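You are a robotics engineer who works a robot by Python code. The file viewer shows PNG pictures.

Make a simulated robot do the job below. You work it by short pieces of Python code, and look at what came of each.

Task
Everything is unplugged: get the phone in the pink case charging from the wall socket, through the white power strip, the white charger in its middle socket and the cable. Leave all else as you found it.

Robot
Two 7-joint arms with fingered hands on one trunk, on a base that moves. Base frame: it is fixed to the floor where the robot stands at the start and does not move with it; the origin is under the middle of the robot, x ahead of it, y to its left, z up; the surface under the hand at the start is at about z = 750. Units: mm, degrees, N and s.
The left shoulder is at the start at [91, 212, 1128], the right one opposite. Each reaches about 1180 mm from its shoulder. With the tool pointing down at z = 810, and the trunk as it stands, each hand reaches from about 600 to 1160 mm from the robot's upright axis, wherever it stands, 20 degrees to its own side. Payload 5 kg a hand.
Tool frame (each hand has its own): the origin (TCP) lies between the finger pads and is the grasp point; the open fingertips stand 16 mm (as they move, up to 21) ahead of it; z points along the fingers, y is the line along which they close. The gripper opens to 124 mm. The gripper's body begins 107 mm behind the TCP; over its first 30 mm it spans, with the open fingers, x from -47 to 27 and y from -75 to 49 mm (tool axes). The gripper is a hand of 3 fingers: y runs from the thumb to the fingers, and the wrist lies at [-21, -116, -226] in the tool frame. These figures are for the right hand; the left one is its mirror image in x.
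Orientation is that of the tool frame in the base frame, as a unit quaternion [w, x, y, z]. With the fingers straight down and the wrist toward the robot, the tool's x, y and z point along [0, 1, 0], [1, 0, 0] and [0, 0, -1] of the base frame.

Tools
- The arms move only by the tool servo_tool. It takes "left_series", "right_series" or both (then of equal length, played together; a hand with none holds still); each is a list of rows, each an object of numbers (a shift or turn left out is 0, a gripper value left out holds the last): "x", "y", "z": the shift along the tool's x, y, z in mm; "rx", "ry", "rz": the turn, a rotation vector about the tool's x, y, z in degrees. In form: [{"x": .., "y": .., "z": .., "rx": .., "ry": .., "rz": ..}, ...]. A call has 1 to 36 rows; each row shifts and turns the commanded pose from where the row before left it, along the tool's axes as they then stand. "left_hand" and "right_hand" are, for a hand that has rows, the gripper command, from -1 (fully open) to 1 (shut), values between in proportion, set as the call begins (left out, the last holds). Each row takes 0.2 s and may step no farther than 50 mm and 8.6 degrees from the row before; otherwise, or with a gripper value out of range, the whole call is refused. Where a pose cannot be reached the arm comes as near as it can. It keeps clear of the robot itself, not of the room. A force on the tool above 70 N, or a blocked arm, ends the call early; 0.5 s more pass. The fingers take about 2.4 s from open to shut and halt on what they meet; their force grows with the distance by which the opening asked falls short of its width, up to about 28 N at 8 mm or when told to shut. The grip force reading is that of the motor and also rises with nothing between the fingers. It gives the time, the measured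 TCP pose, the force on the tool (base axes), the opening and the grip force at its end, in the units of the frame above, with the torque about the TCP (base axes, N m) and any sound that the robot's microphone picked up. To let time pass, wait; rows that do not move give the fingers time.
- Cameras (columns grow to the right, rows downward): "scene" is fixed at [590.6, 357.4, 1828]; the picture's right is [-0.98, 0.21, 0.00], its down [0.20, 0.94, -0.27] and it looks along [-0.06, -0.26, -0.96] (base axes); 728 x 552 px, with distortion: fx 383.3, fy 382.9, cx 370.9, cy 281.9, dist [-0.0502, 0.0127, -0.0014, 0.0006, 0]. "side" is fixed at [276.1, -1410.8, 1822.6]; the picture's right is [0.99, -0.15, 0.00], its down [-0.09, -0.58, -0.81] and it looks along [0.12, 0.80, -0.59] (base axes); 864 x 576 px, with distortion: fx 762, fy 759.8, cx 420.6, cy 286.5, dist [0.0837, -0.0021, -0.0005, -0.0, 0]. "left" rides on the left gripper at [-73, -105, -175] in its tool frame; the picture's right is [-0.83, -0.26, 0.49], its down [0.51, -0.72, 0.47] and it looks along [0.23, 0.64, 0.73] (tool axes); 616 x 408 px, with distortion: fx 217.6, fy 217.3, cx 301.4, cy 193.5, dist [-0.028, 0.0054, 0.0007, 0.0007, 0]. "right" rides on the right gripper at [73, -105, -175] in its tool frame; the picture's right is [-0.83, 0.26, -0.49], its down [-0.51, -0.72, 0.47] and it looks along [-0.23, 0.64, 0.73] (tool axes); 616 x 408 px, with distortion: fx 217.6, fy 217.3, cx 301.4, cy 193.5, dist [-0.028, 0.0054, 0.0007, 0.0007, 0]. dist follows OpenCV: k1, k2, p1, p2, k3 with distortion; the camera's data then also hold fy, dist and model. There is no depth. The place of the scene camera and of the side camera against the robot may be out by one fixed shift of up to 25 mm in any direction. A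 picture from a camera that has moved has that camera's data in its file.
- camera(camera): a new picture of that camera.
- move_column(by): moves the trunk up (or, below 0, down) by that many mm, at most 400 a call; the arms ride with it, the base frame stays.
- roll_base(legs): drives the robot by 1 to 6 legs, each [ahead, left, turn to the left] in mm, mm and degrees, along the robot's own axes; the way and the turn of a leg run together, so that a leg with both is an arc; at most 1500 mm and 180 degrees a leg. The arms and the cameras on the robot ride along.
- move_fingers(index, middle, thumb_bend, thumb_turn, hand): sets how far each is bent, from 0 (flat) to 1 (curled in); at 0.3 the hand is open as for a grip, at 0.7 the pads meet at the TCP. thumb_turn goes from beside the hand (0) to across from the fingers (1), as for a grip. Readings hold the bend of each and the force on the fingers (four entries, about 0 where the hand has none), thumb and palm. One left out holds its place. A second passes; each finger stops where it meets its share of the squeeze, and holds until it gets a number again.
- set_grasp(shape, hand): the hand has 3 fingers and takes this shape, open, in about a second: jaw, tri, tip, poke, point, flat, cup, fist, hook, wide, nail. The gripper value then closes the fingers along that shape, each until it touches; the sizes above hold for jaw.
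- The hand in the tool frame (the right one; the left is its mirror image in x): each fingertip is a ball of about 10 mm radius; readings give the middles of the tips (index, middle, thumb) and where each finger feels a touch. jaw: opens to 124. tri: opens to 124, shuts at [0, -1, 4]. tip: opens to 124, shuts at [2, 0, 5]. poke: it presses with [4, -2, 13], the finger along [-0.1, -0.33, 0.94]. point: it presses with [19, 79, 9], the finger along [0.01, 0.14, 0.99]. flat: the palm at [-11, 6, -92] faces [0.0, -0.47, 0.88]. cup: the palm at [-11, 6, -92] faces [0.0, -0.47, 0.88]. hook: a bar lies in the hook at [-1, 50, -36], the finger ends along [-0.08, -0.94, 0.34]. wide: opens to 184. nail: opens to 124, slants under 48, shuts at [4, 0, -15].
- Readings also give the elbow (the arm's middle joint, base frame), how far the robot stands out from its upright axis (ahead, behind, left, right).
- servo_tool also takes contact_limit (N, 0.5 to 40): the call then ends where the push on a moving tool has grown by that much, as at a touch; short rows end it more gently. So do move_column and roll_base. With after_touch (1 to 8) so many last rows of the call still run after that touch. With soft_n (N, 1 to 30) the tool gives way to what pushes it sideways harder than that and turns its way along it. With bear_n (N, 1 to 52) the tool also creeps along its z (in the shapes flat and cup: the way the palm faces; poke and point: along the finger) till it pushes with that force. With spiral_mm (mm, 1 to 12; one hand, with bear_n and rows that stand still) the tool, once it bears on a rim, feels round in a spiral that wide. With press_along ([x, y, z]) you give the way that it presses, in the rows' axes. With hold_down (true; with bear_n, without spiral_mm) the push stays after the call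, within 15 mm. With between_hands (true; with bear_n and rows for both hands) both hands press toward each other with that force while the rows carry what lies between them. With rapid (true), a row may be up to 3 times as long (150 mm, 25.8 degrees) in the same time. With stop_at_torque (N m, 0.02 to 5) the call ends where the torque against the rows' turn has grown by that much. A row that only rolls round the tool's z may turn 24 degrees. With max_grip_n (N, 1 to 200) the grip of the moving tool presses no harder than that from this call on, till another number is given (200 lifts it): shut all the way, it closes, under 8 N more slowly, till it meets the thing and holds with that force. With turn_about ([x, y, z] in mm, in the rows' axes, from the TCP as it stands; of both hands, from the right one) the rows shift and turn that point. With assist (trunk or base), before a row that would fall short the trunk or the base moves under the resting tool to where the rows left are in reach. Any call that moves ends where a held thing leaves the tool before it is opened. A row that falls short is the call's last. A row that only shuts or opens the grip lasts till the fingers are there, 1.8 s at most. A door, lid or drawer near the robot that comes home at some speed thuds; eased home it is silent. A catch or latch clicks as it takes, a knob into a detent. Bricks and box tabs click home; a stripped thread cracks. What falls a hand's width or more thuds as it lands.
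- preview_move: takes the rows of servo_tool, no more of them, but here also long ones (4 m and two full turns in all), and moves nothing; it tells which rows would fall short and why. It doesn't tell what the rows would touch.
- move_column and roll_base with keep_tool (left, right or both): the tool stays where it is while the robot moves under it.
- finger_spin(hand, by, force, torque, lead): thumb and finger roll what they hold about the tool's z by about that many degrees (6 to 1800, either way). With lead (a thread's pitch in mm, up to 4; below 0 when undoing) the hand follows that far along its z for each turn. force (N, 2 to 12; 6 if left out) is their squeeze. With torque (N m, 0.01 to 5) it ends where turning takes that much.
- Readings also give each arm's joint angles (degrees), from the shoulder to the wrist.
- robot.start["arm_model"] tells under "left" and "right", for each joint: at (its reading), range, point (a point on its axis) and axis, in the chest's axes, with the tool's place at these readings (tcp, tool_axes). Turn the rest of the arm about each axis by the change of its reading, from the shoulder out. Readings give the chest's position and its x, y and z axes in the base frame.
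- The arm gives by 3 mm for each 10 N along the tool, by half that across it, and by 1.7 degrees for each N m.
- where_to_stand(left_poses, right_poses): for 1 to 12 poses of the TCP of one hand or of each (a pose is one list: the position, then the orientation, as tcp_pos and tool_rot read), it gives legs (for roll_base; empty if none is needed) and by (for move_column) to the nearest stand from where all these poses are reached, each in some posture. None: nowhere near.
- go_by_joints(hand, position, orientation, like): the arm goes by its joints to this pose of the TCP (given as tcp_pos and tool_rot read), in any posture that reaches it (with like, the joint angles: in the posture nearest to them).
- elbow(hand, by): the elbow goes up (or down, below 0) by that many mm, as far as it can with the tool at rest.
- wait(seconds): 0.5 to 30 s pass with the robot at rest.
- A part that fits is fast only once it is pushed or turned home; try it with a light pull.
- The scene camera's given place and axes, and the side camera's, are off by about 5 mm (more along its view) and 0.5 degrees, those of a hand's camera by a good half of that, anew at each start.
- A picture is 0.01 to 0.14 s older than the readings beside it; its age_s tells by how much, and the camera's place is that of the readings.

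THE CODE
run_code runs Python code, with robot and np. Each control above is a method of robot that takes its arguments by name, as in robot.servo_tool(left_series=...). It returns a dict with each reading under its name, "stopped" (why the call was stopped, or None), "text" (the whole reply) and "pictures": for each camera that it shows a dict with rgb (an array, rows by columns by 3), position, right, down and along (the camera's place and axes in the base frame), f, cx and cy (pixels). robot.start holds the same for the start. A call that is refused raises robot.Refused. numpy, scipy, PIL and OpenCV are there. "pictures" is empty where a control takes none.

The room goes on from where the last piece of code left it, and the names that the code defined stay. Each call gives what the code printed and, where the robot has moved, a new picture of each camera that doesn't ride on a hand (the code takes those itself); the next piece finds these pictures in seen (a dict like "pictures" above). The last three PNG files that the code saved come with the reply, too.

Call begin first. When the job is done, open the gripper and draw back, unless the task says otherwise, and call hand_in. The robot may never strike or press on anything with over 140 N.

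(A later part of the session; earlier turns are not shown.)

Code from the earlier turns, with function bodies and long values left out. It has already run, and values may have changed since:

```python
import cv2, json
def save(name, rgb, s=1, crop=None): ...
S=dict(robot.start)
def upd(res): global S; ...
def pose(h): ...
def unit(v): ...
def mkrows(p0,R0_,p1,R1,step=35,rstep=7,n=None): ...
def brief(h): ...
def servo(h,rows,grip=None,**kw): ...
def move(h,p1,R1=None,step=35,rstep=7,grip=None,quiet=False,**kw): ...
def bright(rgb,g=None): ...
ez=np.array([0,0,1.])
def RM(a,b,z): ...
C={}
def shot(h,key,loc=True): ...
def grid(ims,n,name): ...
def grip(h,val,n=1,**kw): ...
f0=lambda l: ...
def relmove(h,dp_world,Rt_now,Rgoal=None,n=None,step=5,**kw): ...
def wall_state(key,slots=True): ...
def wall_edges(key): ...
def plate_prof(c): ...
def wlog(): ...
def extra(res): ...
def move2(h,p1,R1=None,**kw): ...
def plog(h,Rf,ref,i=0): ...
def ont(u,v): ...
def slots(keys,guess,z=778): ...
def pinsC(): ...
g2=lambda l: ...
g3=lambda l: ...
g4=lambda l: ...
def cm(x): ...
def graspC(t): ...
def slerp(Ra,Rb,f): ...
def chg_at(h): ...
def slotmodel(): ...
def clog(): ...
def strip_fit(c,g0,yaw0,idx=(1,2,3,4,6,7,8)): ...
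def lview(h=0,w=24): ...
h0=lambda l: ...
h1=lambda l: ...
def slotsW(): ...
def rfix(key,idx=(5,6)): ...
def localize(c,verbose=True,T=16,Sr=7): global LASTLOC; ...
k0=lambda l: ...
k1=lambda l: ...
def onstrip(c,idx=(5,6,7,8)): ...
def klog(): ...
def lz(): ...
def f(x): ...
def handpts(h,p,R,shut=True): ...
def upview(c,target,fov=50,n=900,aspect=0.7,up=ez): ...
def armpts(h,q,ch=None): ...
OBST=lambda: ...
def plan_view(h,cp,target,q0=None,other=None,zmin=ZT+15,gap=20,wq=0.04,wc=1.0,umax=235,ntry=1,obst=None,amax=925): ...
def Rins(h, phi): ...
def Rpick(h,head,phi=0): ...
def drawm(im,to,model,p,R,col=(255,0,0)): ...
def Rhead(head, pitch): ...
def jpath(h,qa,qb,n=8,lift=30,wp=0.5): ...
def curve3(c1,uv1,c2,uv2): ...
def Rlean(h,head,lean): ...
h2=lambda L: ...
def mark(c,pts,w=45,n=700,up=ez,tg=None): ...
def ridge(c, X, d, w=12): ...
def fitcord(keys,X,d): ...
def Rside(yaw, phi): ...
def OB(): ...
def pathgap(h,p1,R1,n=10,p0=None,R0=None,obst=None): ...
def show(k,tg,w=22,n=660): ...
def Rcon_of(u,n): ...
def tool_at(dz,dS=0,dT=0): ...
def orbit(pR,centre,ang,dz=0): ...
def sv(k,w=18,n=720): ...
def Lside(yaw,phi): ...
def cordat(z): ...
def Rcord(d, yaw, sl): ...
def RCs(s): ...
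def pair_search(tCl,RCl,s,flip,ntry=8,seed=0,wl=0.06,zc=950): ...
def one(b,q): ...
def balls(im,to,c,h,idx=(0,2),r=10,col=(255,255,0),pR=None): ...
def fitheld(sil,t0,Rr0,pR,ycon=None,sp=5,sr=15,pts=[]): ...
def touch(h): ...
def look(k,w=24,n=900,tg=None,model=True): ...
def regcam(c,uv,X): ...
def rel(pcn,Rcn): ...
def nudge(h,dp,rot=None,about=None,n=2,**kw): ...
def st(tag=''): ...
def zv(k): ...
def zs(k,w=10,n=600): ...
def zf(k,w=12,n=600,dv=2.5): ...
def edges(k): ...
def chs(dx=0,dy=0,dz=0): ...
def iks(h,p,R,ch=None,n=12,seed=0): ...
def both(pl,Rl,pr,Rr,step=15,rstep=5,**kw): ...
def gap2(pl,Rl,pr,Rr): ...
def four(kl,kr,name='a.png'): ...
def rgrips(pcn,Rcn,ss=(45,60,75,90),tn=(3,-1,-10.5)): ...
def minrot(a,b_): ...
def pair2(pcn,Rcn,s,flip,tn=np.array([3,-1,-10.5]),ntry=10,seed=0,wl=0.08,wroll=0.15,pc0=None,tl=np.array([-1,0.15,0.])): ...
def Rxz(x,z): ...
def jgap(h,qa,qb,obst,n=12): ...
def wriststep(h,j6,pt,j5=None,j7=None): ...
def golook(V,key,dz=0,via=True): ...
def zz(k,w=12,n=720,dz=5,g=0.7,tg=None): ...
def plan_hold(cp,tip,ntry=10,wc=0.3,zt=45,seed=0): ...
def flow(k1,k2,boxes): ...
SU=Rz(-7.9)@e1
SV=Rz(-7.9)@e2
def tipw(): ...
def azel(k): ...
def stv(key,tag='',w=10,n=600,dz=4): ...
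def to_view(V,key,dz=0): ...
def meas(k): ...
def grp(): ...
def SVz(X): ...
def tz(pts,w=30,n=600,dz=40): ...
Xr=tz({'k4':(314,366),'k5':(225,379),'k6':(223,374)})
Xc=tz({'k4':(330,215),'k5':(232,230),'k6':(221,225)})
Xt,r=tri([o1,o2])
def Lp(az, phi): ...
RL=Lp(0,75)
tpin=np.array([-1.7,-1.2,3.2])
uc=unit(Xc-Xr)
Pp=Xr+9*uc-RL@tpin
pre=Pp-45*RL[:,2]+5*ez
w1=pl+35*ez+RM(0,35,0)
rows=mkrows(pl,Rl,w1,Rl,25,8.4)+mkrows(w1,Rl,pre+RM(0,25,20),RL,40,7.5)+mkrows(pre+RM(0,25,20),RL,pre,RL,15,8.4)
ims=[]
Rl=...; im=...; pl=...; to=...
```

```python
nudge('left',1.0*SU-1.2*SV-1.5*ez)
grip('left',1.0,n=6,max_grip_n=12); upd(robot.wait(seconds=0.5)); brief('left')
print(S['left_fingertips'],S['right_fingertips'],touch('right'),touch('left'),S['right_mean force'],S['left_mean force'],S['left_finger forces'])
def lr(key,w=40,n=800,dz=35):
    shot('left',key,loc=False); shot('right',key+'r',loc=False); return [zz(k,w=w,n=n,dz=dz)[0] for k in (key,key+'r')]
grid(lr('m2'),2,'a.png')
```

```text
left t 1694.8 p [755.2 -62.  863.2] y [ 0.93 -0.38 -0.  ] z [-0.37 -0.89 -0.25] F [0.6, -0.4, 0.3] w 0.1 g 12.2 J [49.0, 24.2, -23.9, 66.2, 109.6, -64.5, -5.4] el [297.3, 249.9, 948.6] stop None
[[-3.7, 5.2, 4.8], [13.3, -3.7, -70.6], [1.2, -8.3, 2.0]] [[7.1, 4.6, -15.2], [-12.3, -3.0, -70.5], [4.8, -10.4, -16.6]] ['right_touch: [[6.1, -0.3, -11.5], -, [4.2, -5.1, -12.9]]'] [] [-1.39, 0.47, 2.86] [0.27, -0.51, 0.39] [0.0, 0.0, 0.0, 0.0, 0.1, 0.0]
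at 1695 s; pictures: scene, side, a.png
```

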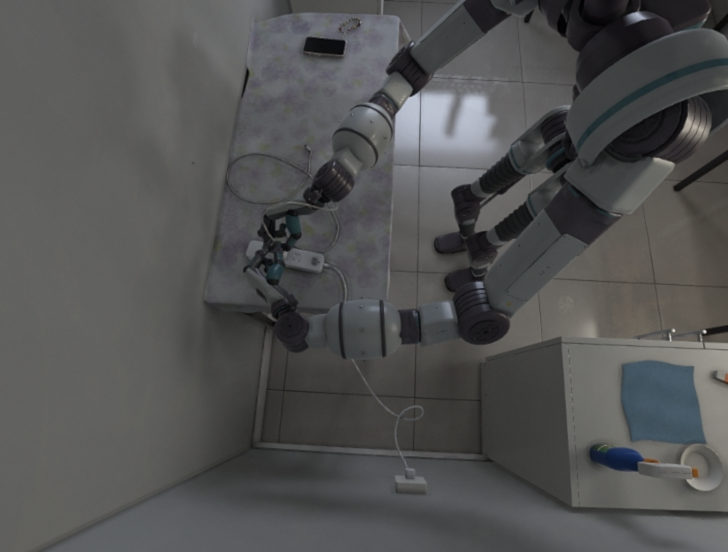

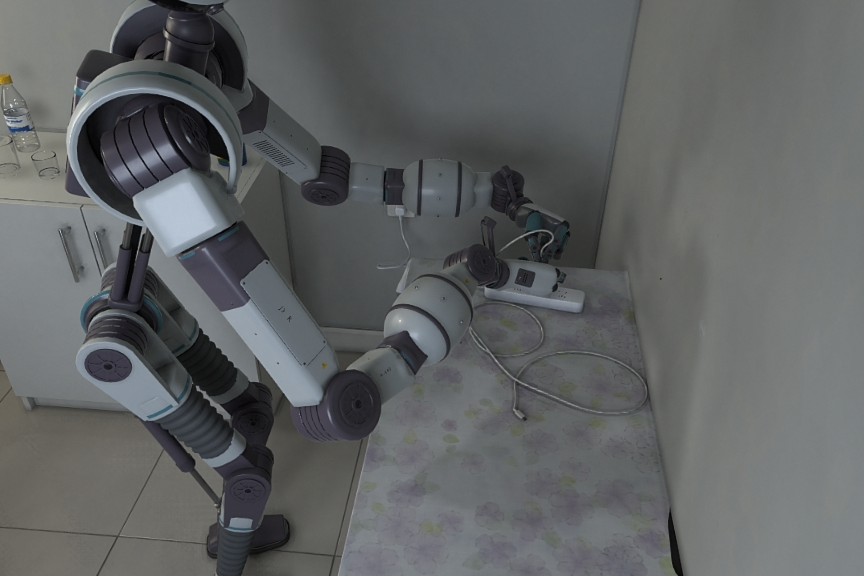

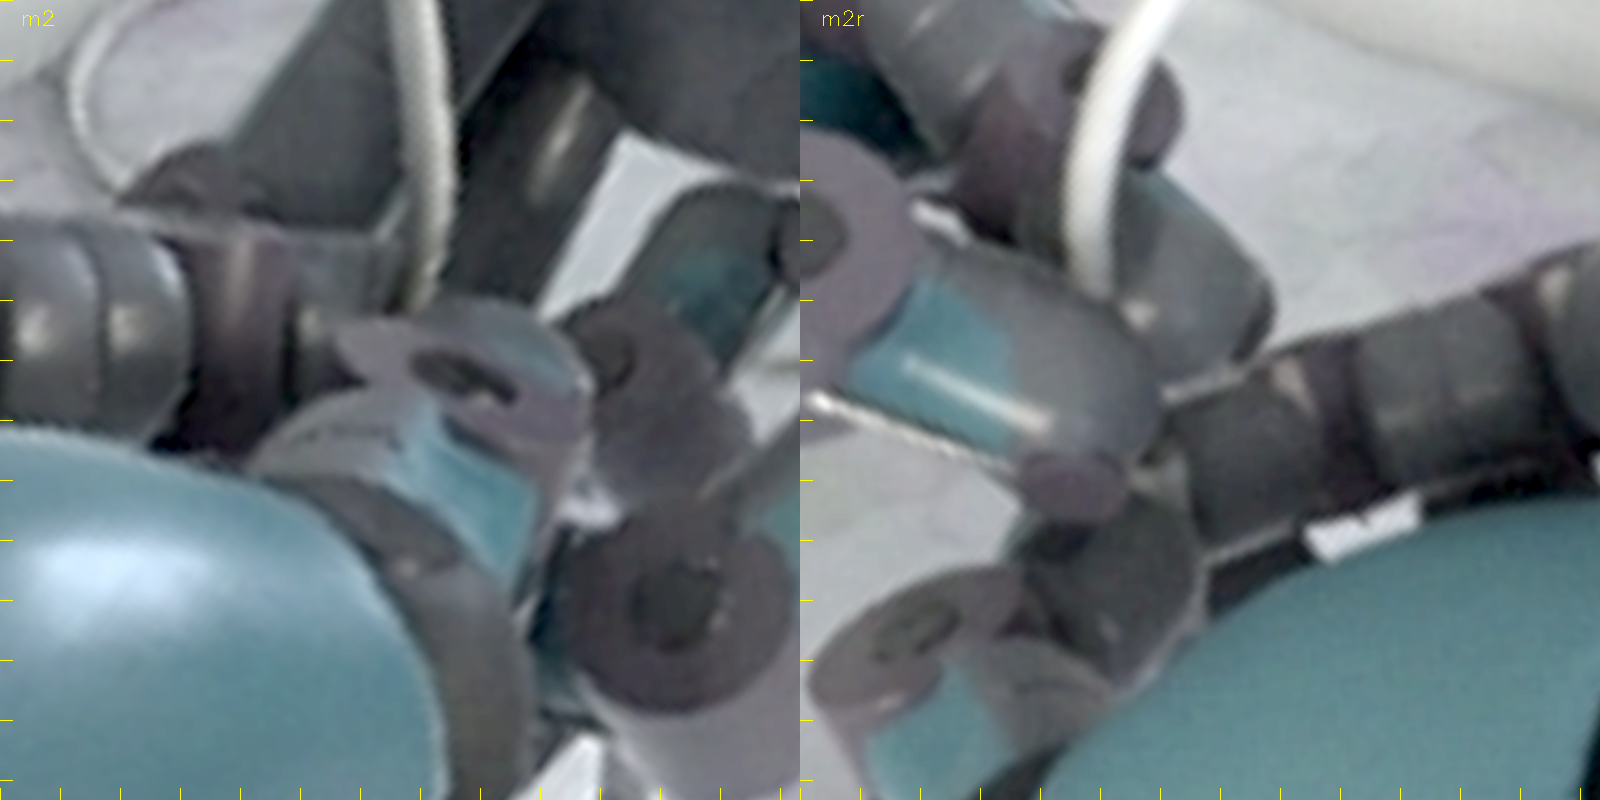

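```python
def fz(tag=''):
    upd(robot.wait(seconds=0.5)); o=''
    for h in ('left','right'):
        F=np.array(S[h+'_mean force']); o+=' %s F S %.1f V %.1f z %.1f at %s'%(h[0],F@SU,F@SV,F[2],SVz(pose(h)[0]))
    print(tag,o,touch('left'),touch('right'),S['left_fingertips'][0],S['left_fingertips'][2])
for i in range(3):
    nudge('left',-1.3*ez); fz(i)
    if S['left_mean force'][2]>3.5: break
grid(lr('m3'),2,'a.png')
```

```text
0  l F S 0.1 V 0.8 z 2.8 at [-1.2 12.6 40.9] r F S -1.2 V 0.4 z 2.3 at [ 2.3 15.4 -0.6] [] ['right_touch: [[6.2, -1.0, -12.5], -, [5.3, -4.5, -13.1]]'] [-3.7, 5.2, 4.8] [1.2, -8.3, 2.0]
1  l F S 0.4 V 0.1 z 3.4 at [-1.2 13.  40.5] r F S -1.1 V 0.5 z 2.1 at [ 2.4 15.4 -0.6] [] ['right_touch: [[6.0, -1.0, -12.0], -, [5.6, -5.3, -13.2]]'] [-3.7, 5.2, 4.8] [1.2, -8.3, 2.0]
2  l F S 0.6 V 1.0 z 3.9 at [-0.9 13.5 40.1] r F S -1.4 V 0.4 z 1.2 at [ 2.5 15.3 -0.6] [] ['right_touch: [[6.0, -1.3, -11.9], -, [5.1, -4.7, -12.5]]'] [-3.7, 5.2, 4.8] [1.2, -8.3, 2.0]
at 1698 s; pictures: scene, side, a.png
```

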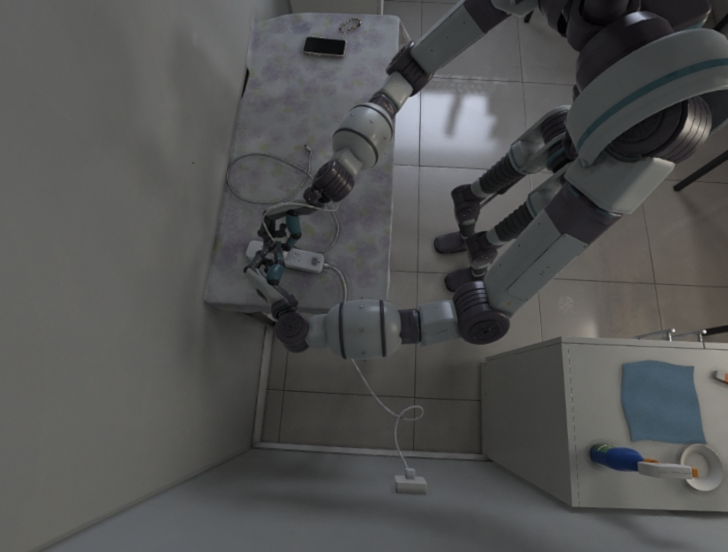

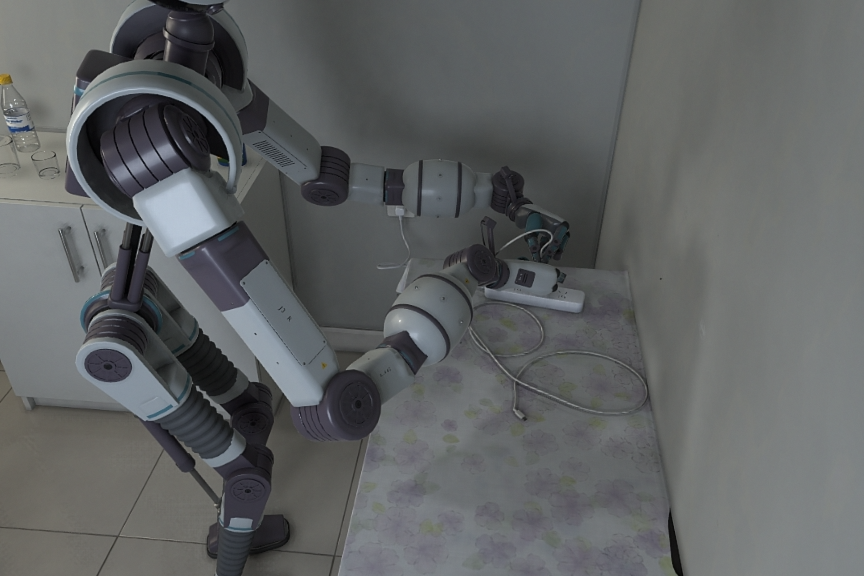

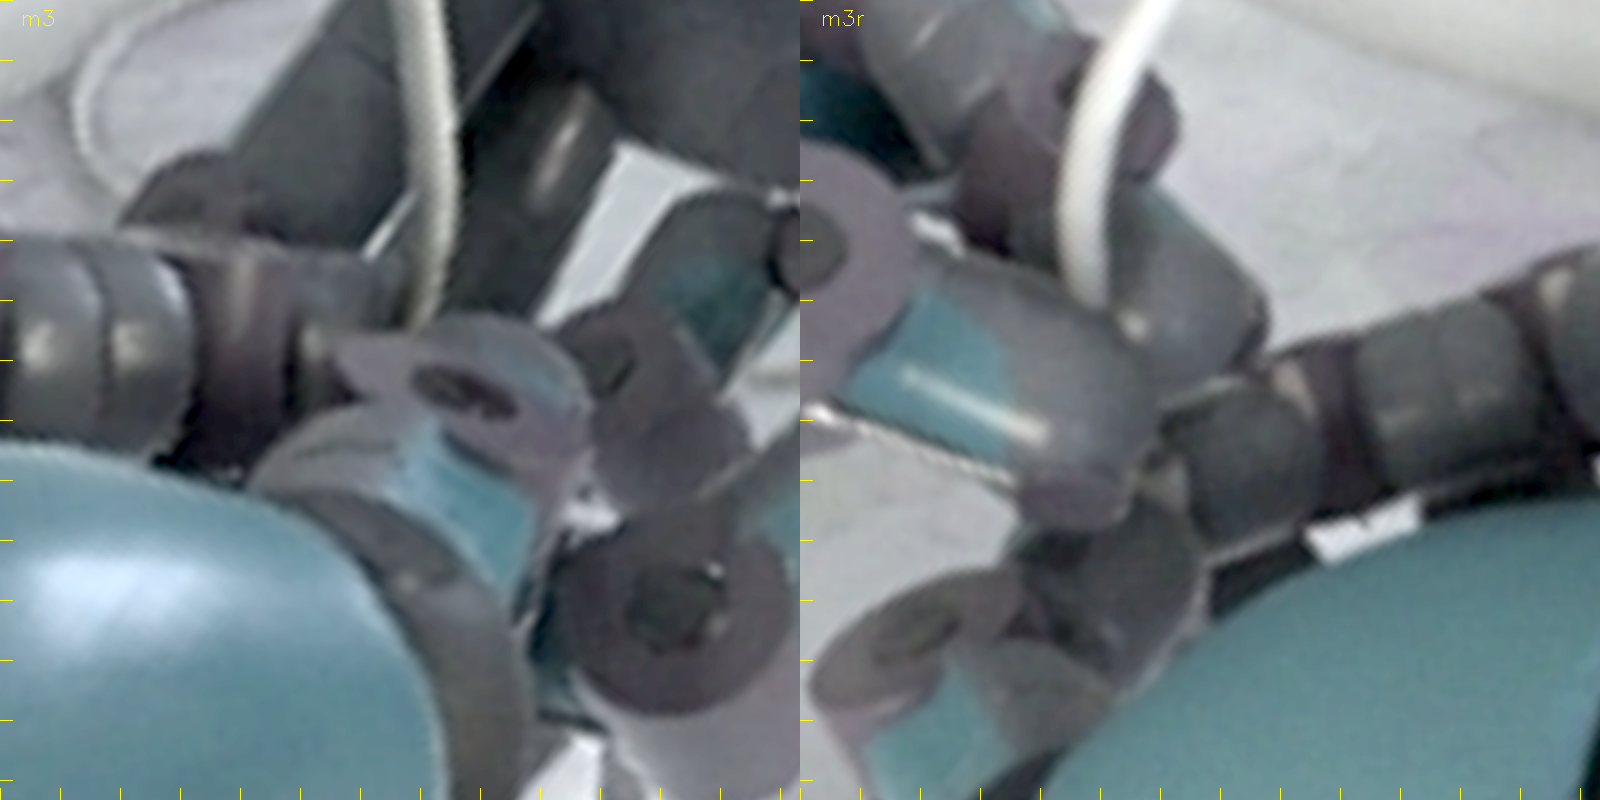

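```python
grip('right',0.72,n=4); fz('open'); print(S['right_fingertips'],S['right_width'])
ims=lr('m4',dz=25)
nudge('right',-12*SV+2*ez,n=4); fz('back'); ims+=lr('m5',dz=25)
grid(ims,2,'a.png')
```

```text
open  l F S -0.4 V 1.4 z 5.6 at [-2.4 12.7 40.4] r F S -0.1 V 0.3 z -0.1 at [ 2.4 15.2 -0.6] [] [] [-3.8, 3.9, 5.3] [1.2, -8.3, 2.0]
[[5.4, 19.1, -13.7], [-13.7, -4.5, -56.9], [3.1, -19.9, -17.2]] 19.0
back  l F S 0.2 V 1.1 z 5.0 at [-2.4 12.5 40.2] r F S 0.0 V -0.4 z -0.0 at [2.3 4.3 3.2] [] [] [-3.8, 3.9, 5.3] [1.2, -8.3, 2.0]
at 1702 s; pictures: scene, side, a.png
```

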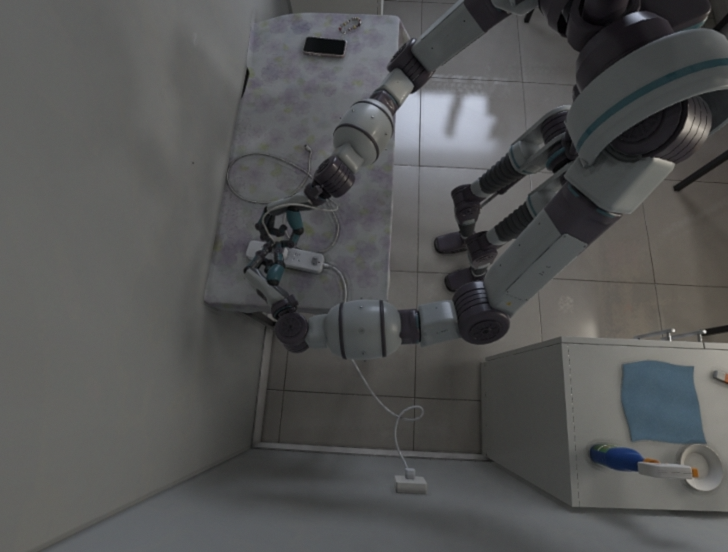

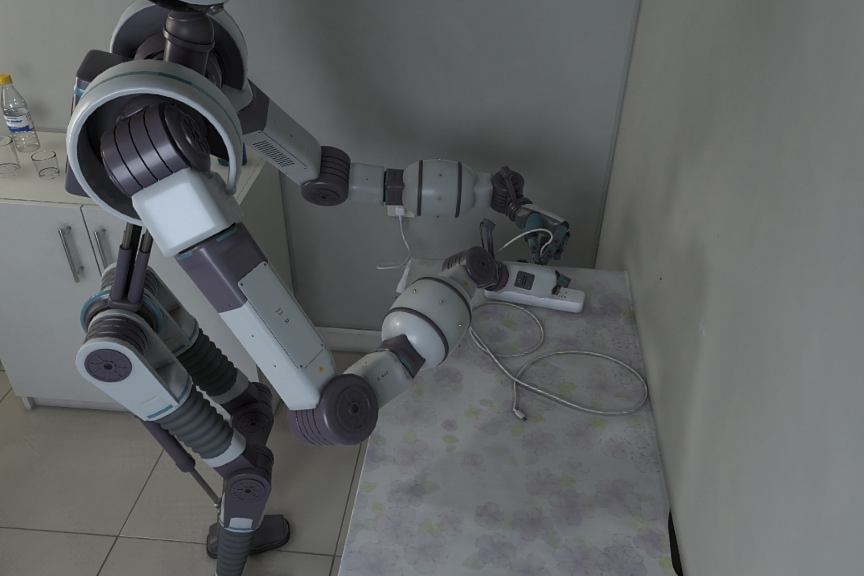

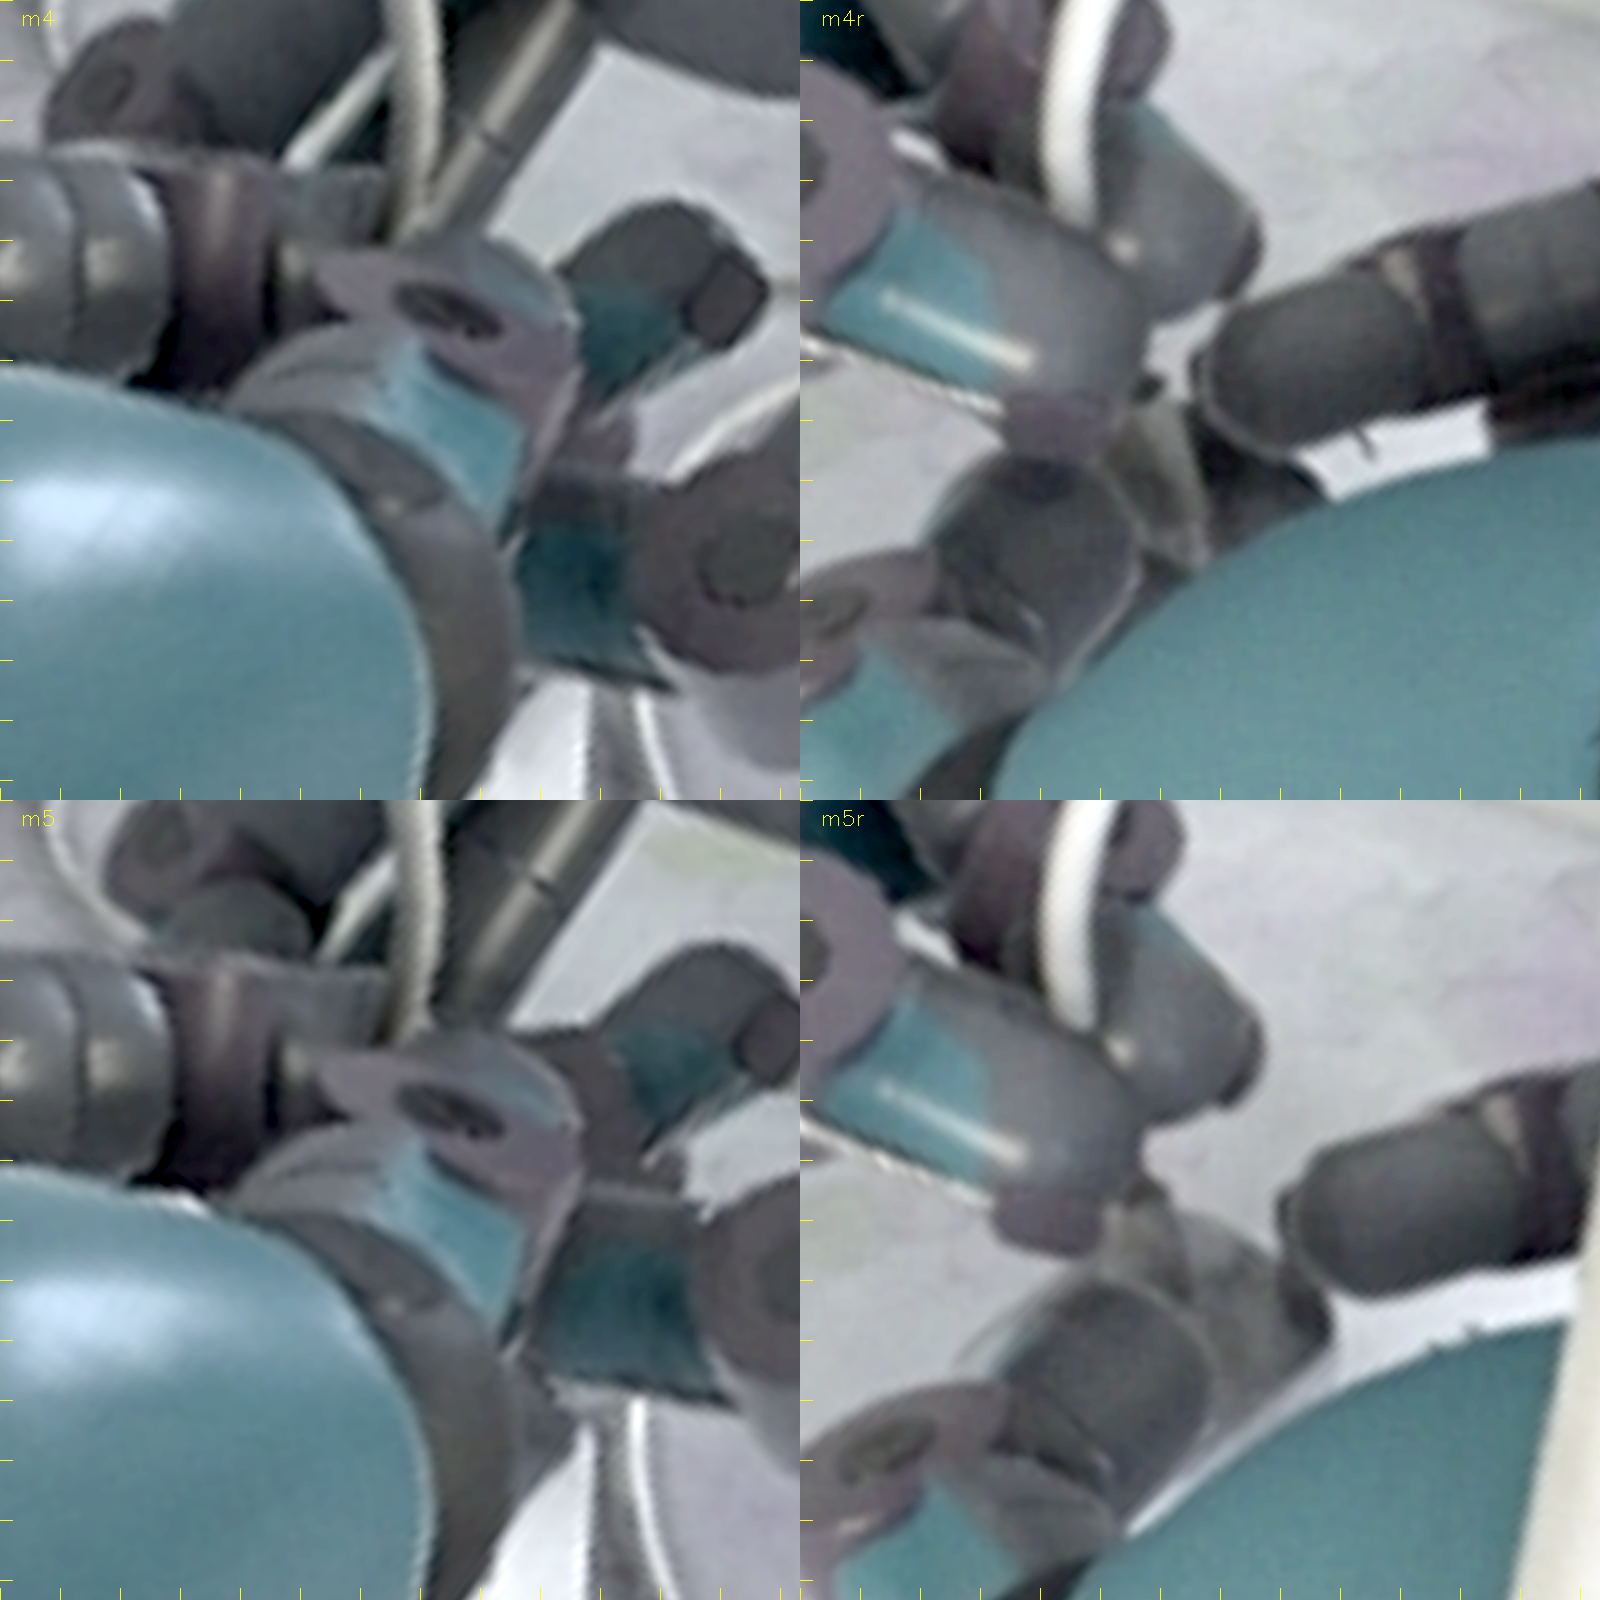

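```python
ims=[]
for i in range(3):
    move('right',pose('right')[0]-22*SV+(3 if i==0 else 0)*ez,step=8,quiet=True); fz(i); shot('right','n%d'%i,loc=False); ims.append(bright(C['n%d'%i]['rgb']))
shot('left','n2l',loc=False); ims.append(bright(C['n2l']['rgb']))
grid(ims,2,'a.png'); save('b.png',zz('n2',w=35,n=800,dz=20)[0])
```

```text
0  l F S -0.1 V 1.1 z 5.5 at [-2.4 12.6 40.2] r F S 0.3 V 0.1 z 0.4 at [  2.6 -19.2   6.1] [] [] [-3.8, 3.9, 5.3] [1.2, -8.3, 2.0]
1  l F S -0.7 V 1.4 z 5.2 at [-2.3 12.6 40.2] r F S -0.1 V -0.1 z -0.0 at [  4.1 -41.5   5.1] [] [] [-3.8, 3.9, 5.3] [1.2, -8.3, 2.0]
2  l F S -0.1 V 0.9 z 5.6 at [-2.3 12.6 40.2] r F S -0.3 V 0.0 z -0.1 at [  2.2 -61.8   4.4] [] [] [-3.8, 3.9, 5.3] [1.2, -8.3, 2.0]
at 1708 s; pictures: scene, side, a.png, b.png
```

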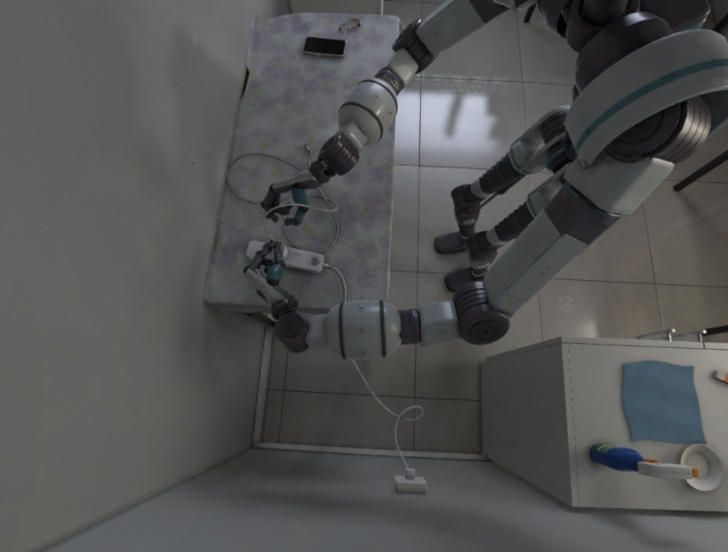

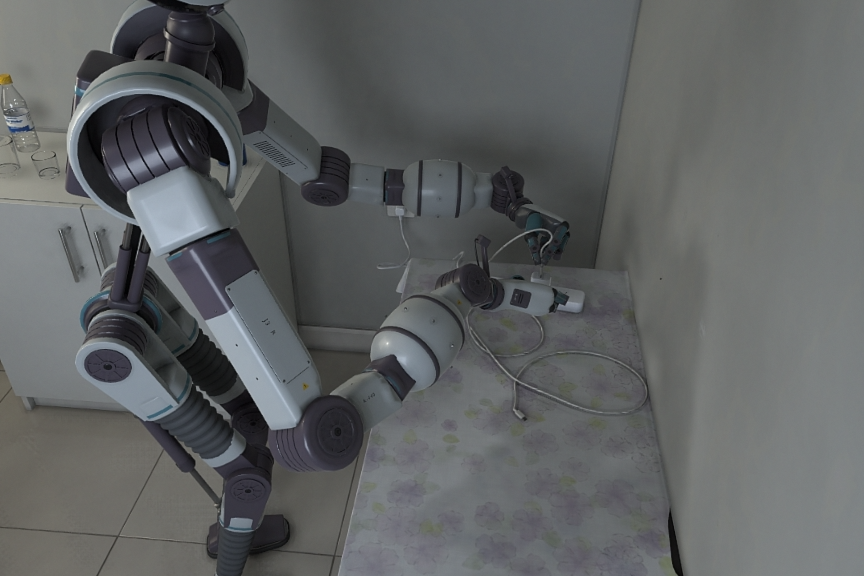

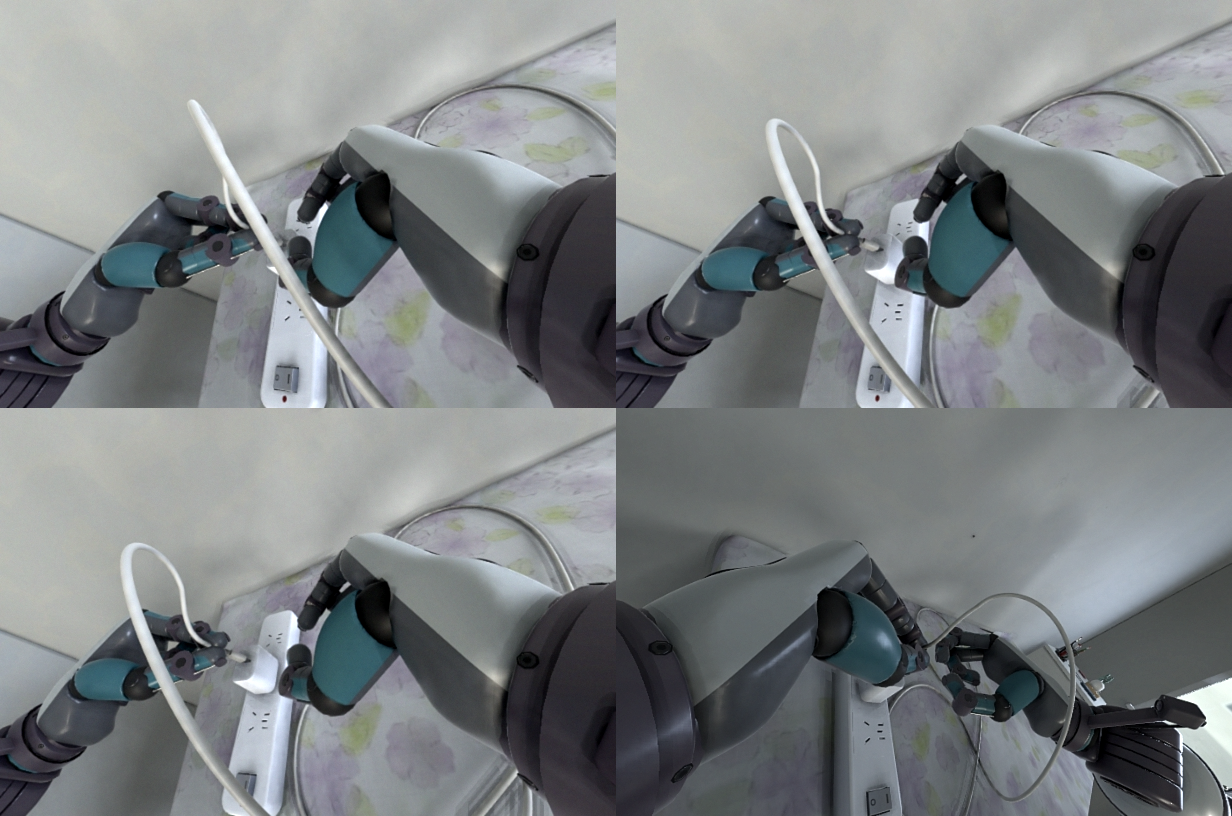

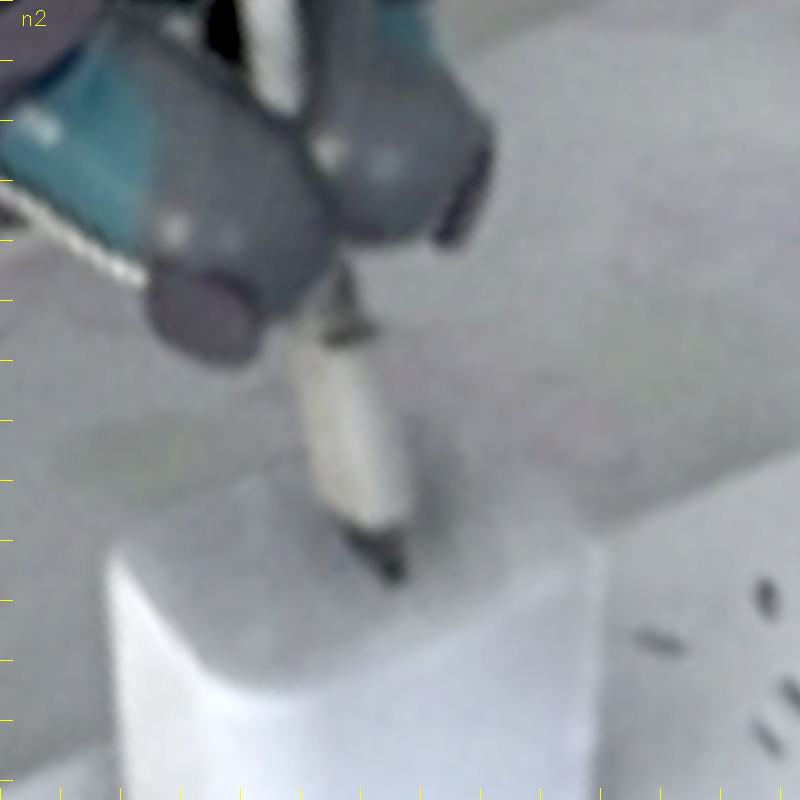

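```python
def fl(tag='',key=None,w=25,n=480,dz=18):
    r=upd(robot.wait(seconds=1.0)); F=np.array(S['left_mean force'])
    print(tag,'F S %.1f V %.1f z %.1f at %s'%(F@SU,F@SV,F[2],SVz(pose('left')[0])),touch('left'),S['left_fingertips'][0],S['left_fingertips'][2],[l for l in S['text'].split('\n') if 'sound' in l])
    if key: shot('right',key,loc=False); return zz(key,w=w,n=n,dz=dz)[0]
ims=[zz('n2',w=25,n=480,dz=18)[0]]
for i in range(3):
    nudge('left',-2.2*SV); ims.append(fl(i,'o%d'%i))
grid(ims,4,'a.png')
```

```text
0 F S 0.2 V 1.6 z 6.8 at [-1.6 11.1 41. ] [] [-3.8, 3.9, 5.3] [1.2, -8.3, 2.0] []
1 F S -0.0 V 1.4 z 7.5 at [-0.3  9.  41. ] [] [-3.8, 3.9, 5.3] [1.2, -8.3, 2.0] []
2 F S -0.4 V 0.9 z 8.1 at [-0.8  5.3 40.5] [] [-3.8, 3.9, 5.3] [1.2, -8.3, 2.0] []
at 1713 s; pictures: scene, side, a.png
```

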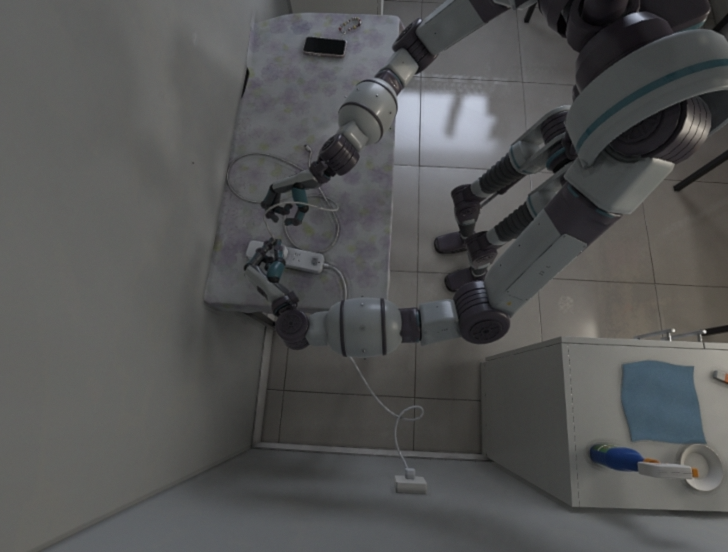

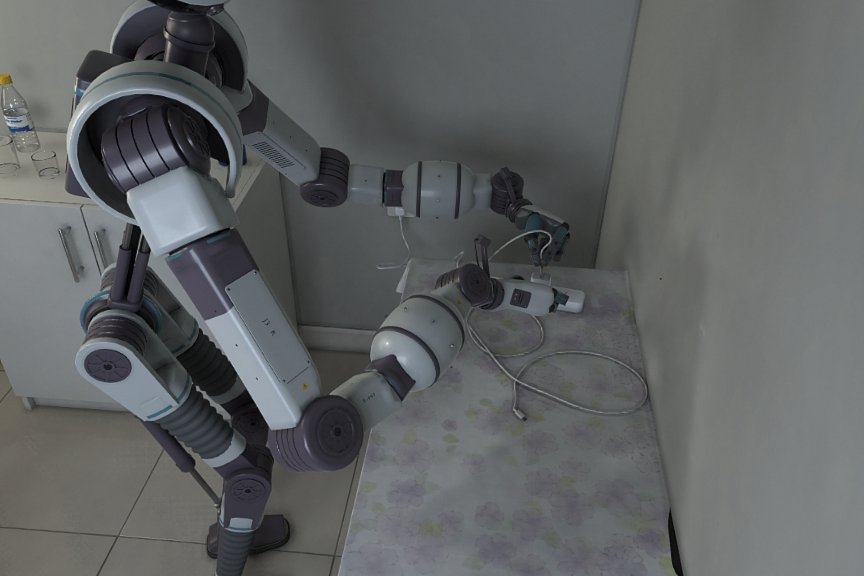

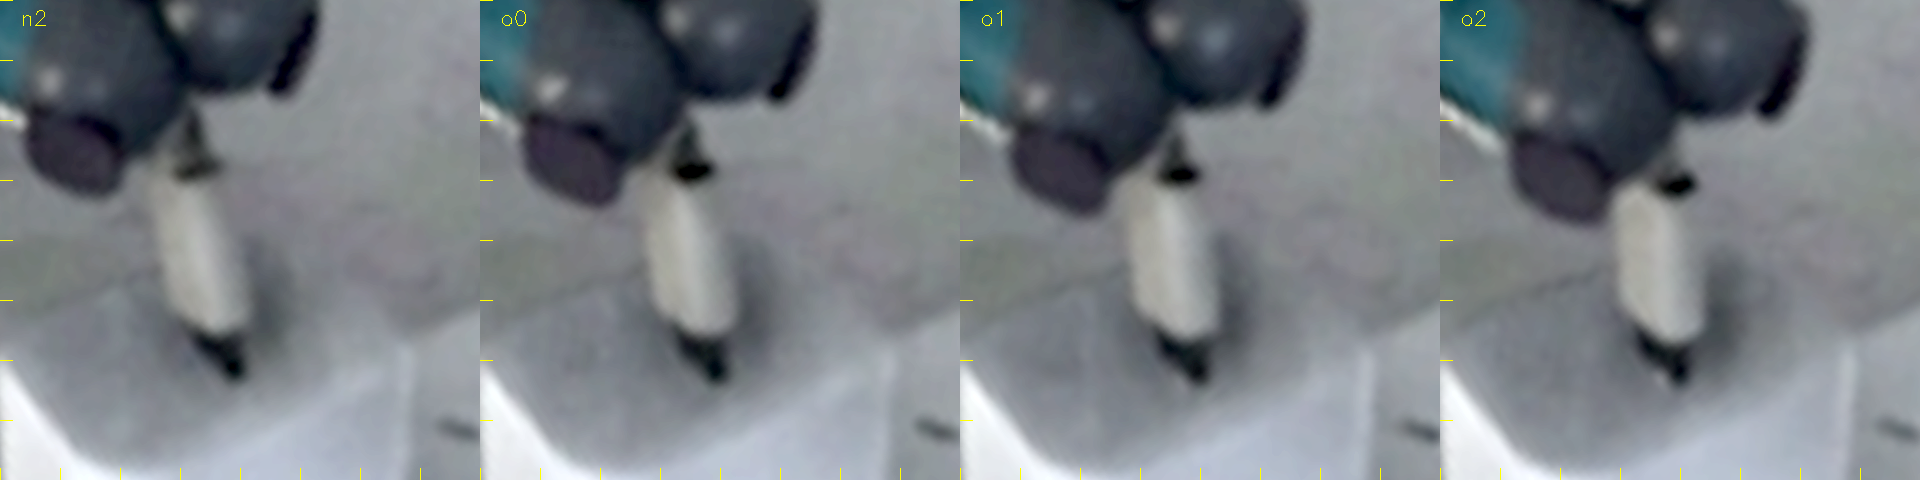

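```python
ims=[]
nudge('left',-1.6*SV); ims.append(fl('V','o3'))
for i in range(3):
    nudge('left',-1.5*ez); ims.append(fl(i,'o%d'%(i+4)))
    if S['left_mean force'][2]<5: break
grid(ims,4,'a.png')
```

```text
V F S -0.1 V 0.3 z 8.9 at [-2.1  3.8 40.7] [] [-3.8, 3.9, 5.3] [1.2, -8.3, 2.0] []
0 F S 0.1 V 0.5 z 9.5 at [-0.9  4.4 40.2] [] [-4.4, 3.0, 5.0] [-0.1, -9.0, 4.1] []
1 F S -0.4 V 0.9 z 12.4 at [-1.2  3.8 39.5] [] [-4.4, 3.0, 5.0] [-0.1, -9.0, 4.1] []
2 F S -0.0 V 0.8 z 13.5 at [-2.1  5.5 40.8] [] [-4.4, 3.0, 5.0] [-0.8, -9.0, 4.6] []
at 1720 s; pictures: scene, side, a.png
```

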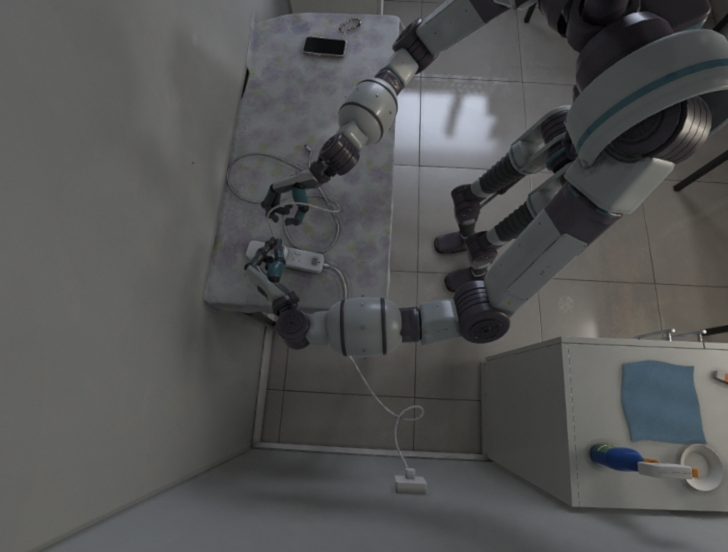

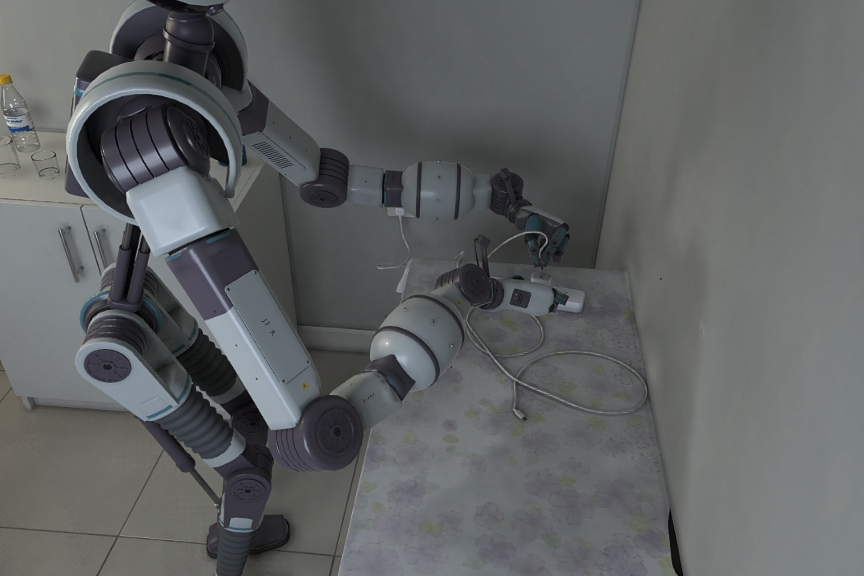

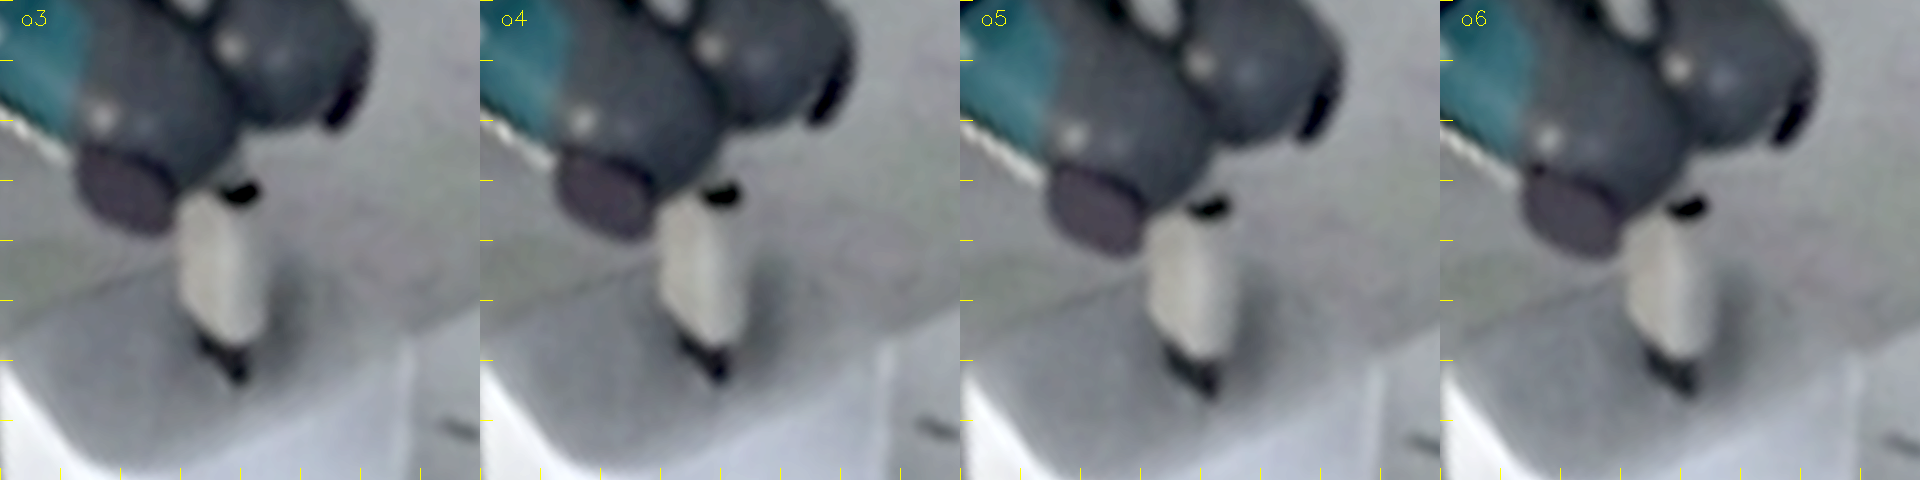

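```python
ims=[]
for i,d in enumerate([-2*SV,2*SU,-4*SU,2*SU+2*SV,2*SV,-2.5*SV]):
    nudge('left',d); ims.append(fl(i,'p%d'%i))
    if S['left_mean force'][2]<8: break
grid(ims,3,'a.png')
```

```text
0 F S -0.2 V 0.9 z 13.9 at [-1.5  2.4 38.9] [] [-4.4, 3.0, 5.0] [-0.8, -9.0, 4.6] []
1 F S -0.1 V 1.0 z 13.9 at [ 1.1  3.2 40.3] [] [-4.4, 3.0, 5.0] [-0.8, -9.0, 4.6] []
2 F S -1.3 V 1.6 z 15.0 at [-4.   2.7 39.2] [] [-4.4, 3.0, 5.0] [-0.8, -9.0, 4.6] []
3 F S -0.5 V 1.4 z 13.2 at [-1.6  5.9 40.6] [] [-4.4, 3.0, 5.0] [0.5, -8.6, 4.2] []
4 F S -0.2 V 2.4 z 12.4 at [-1.1  7.4 38.7] [] [-4.4, 3.0, 5.0] [0.5, -8.6, 4.2] []
5 F S -0.0 V 1.3 z 13.9 at [-1.2  4.7 39.9] [] [-4.4, 3.0, 5.0] [-1.1, -9.1, 4.0] []
at 1730 s; pictures: scene, side, a.png
```

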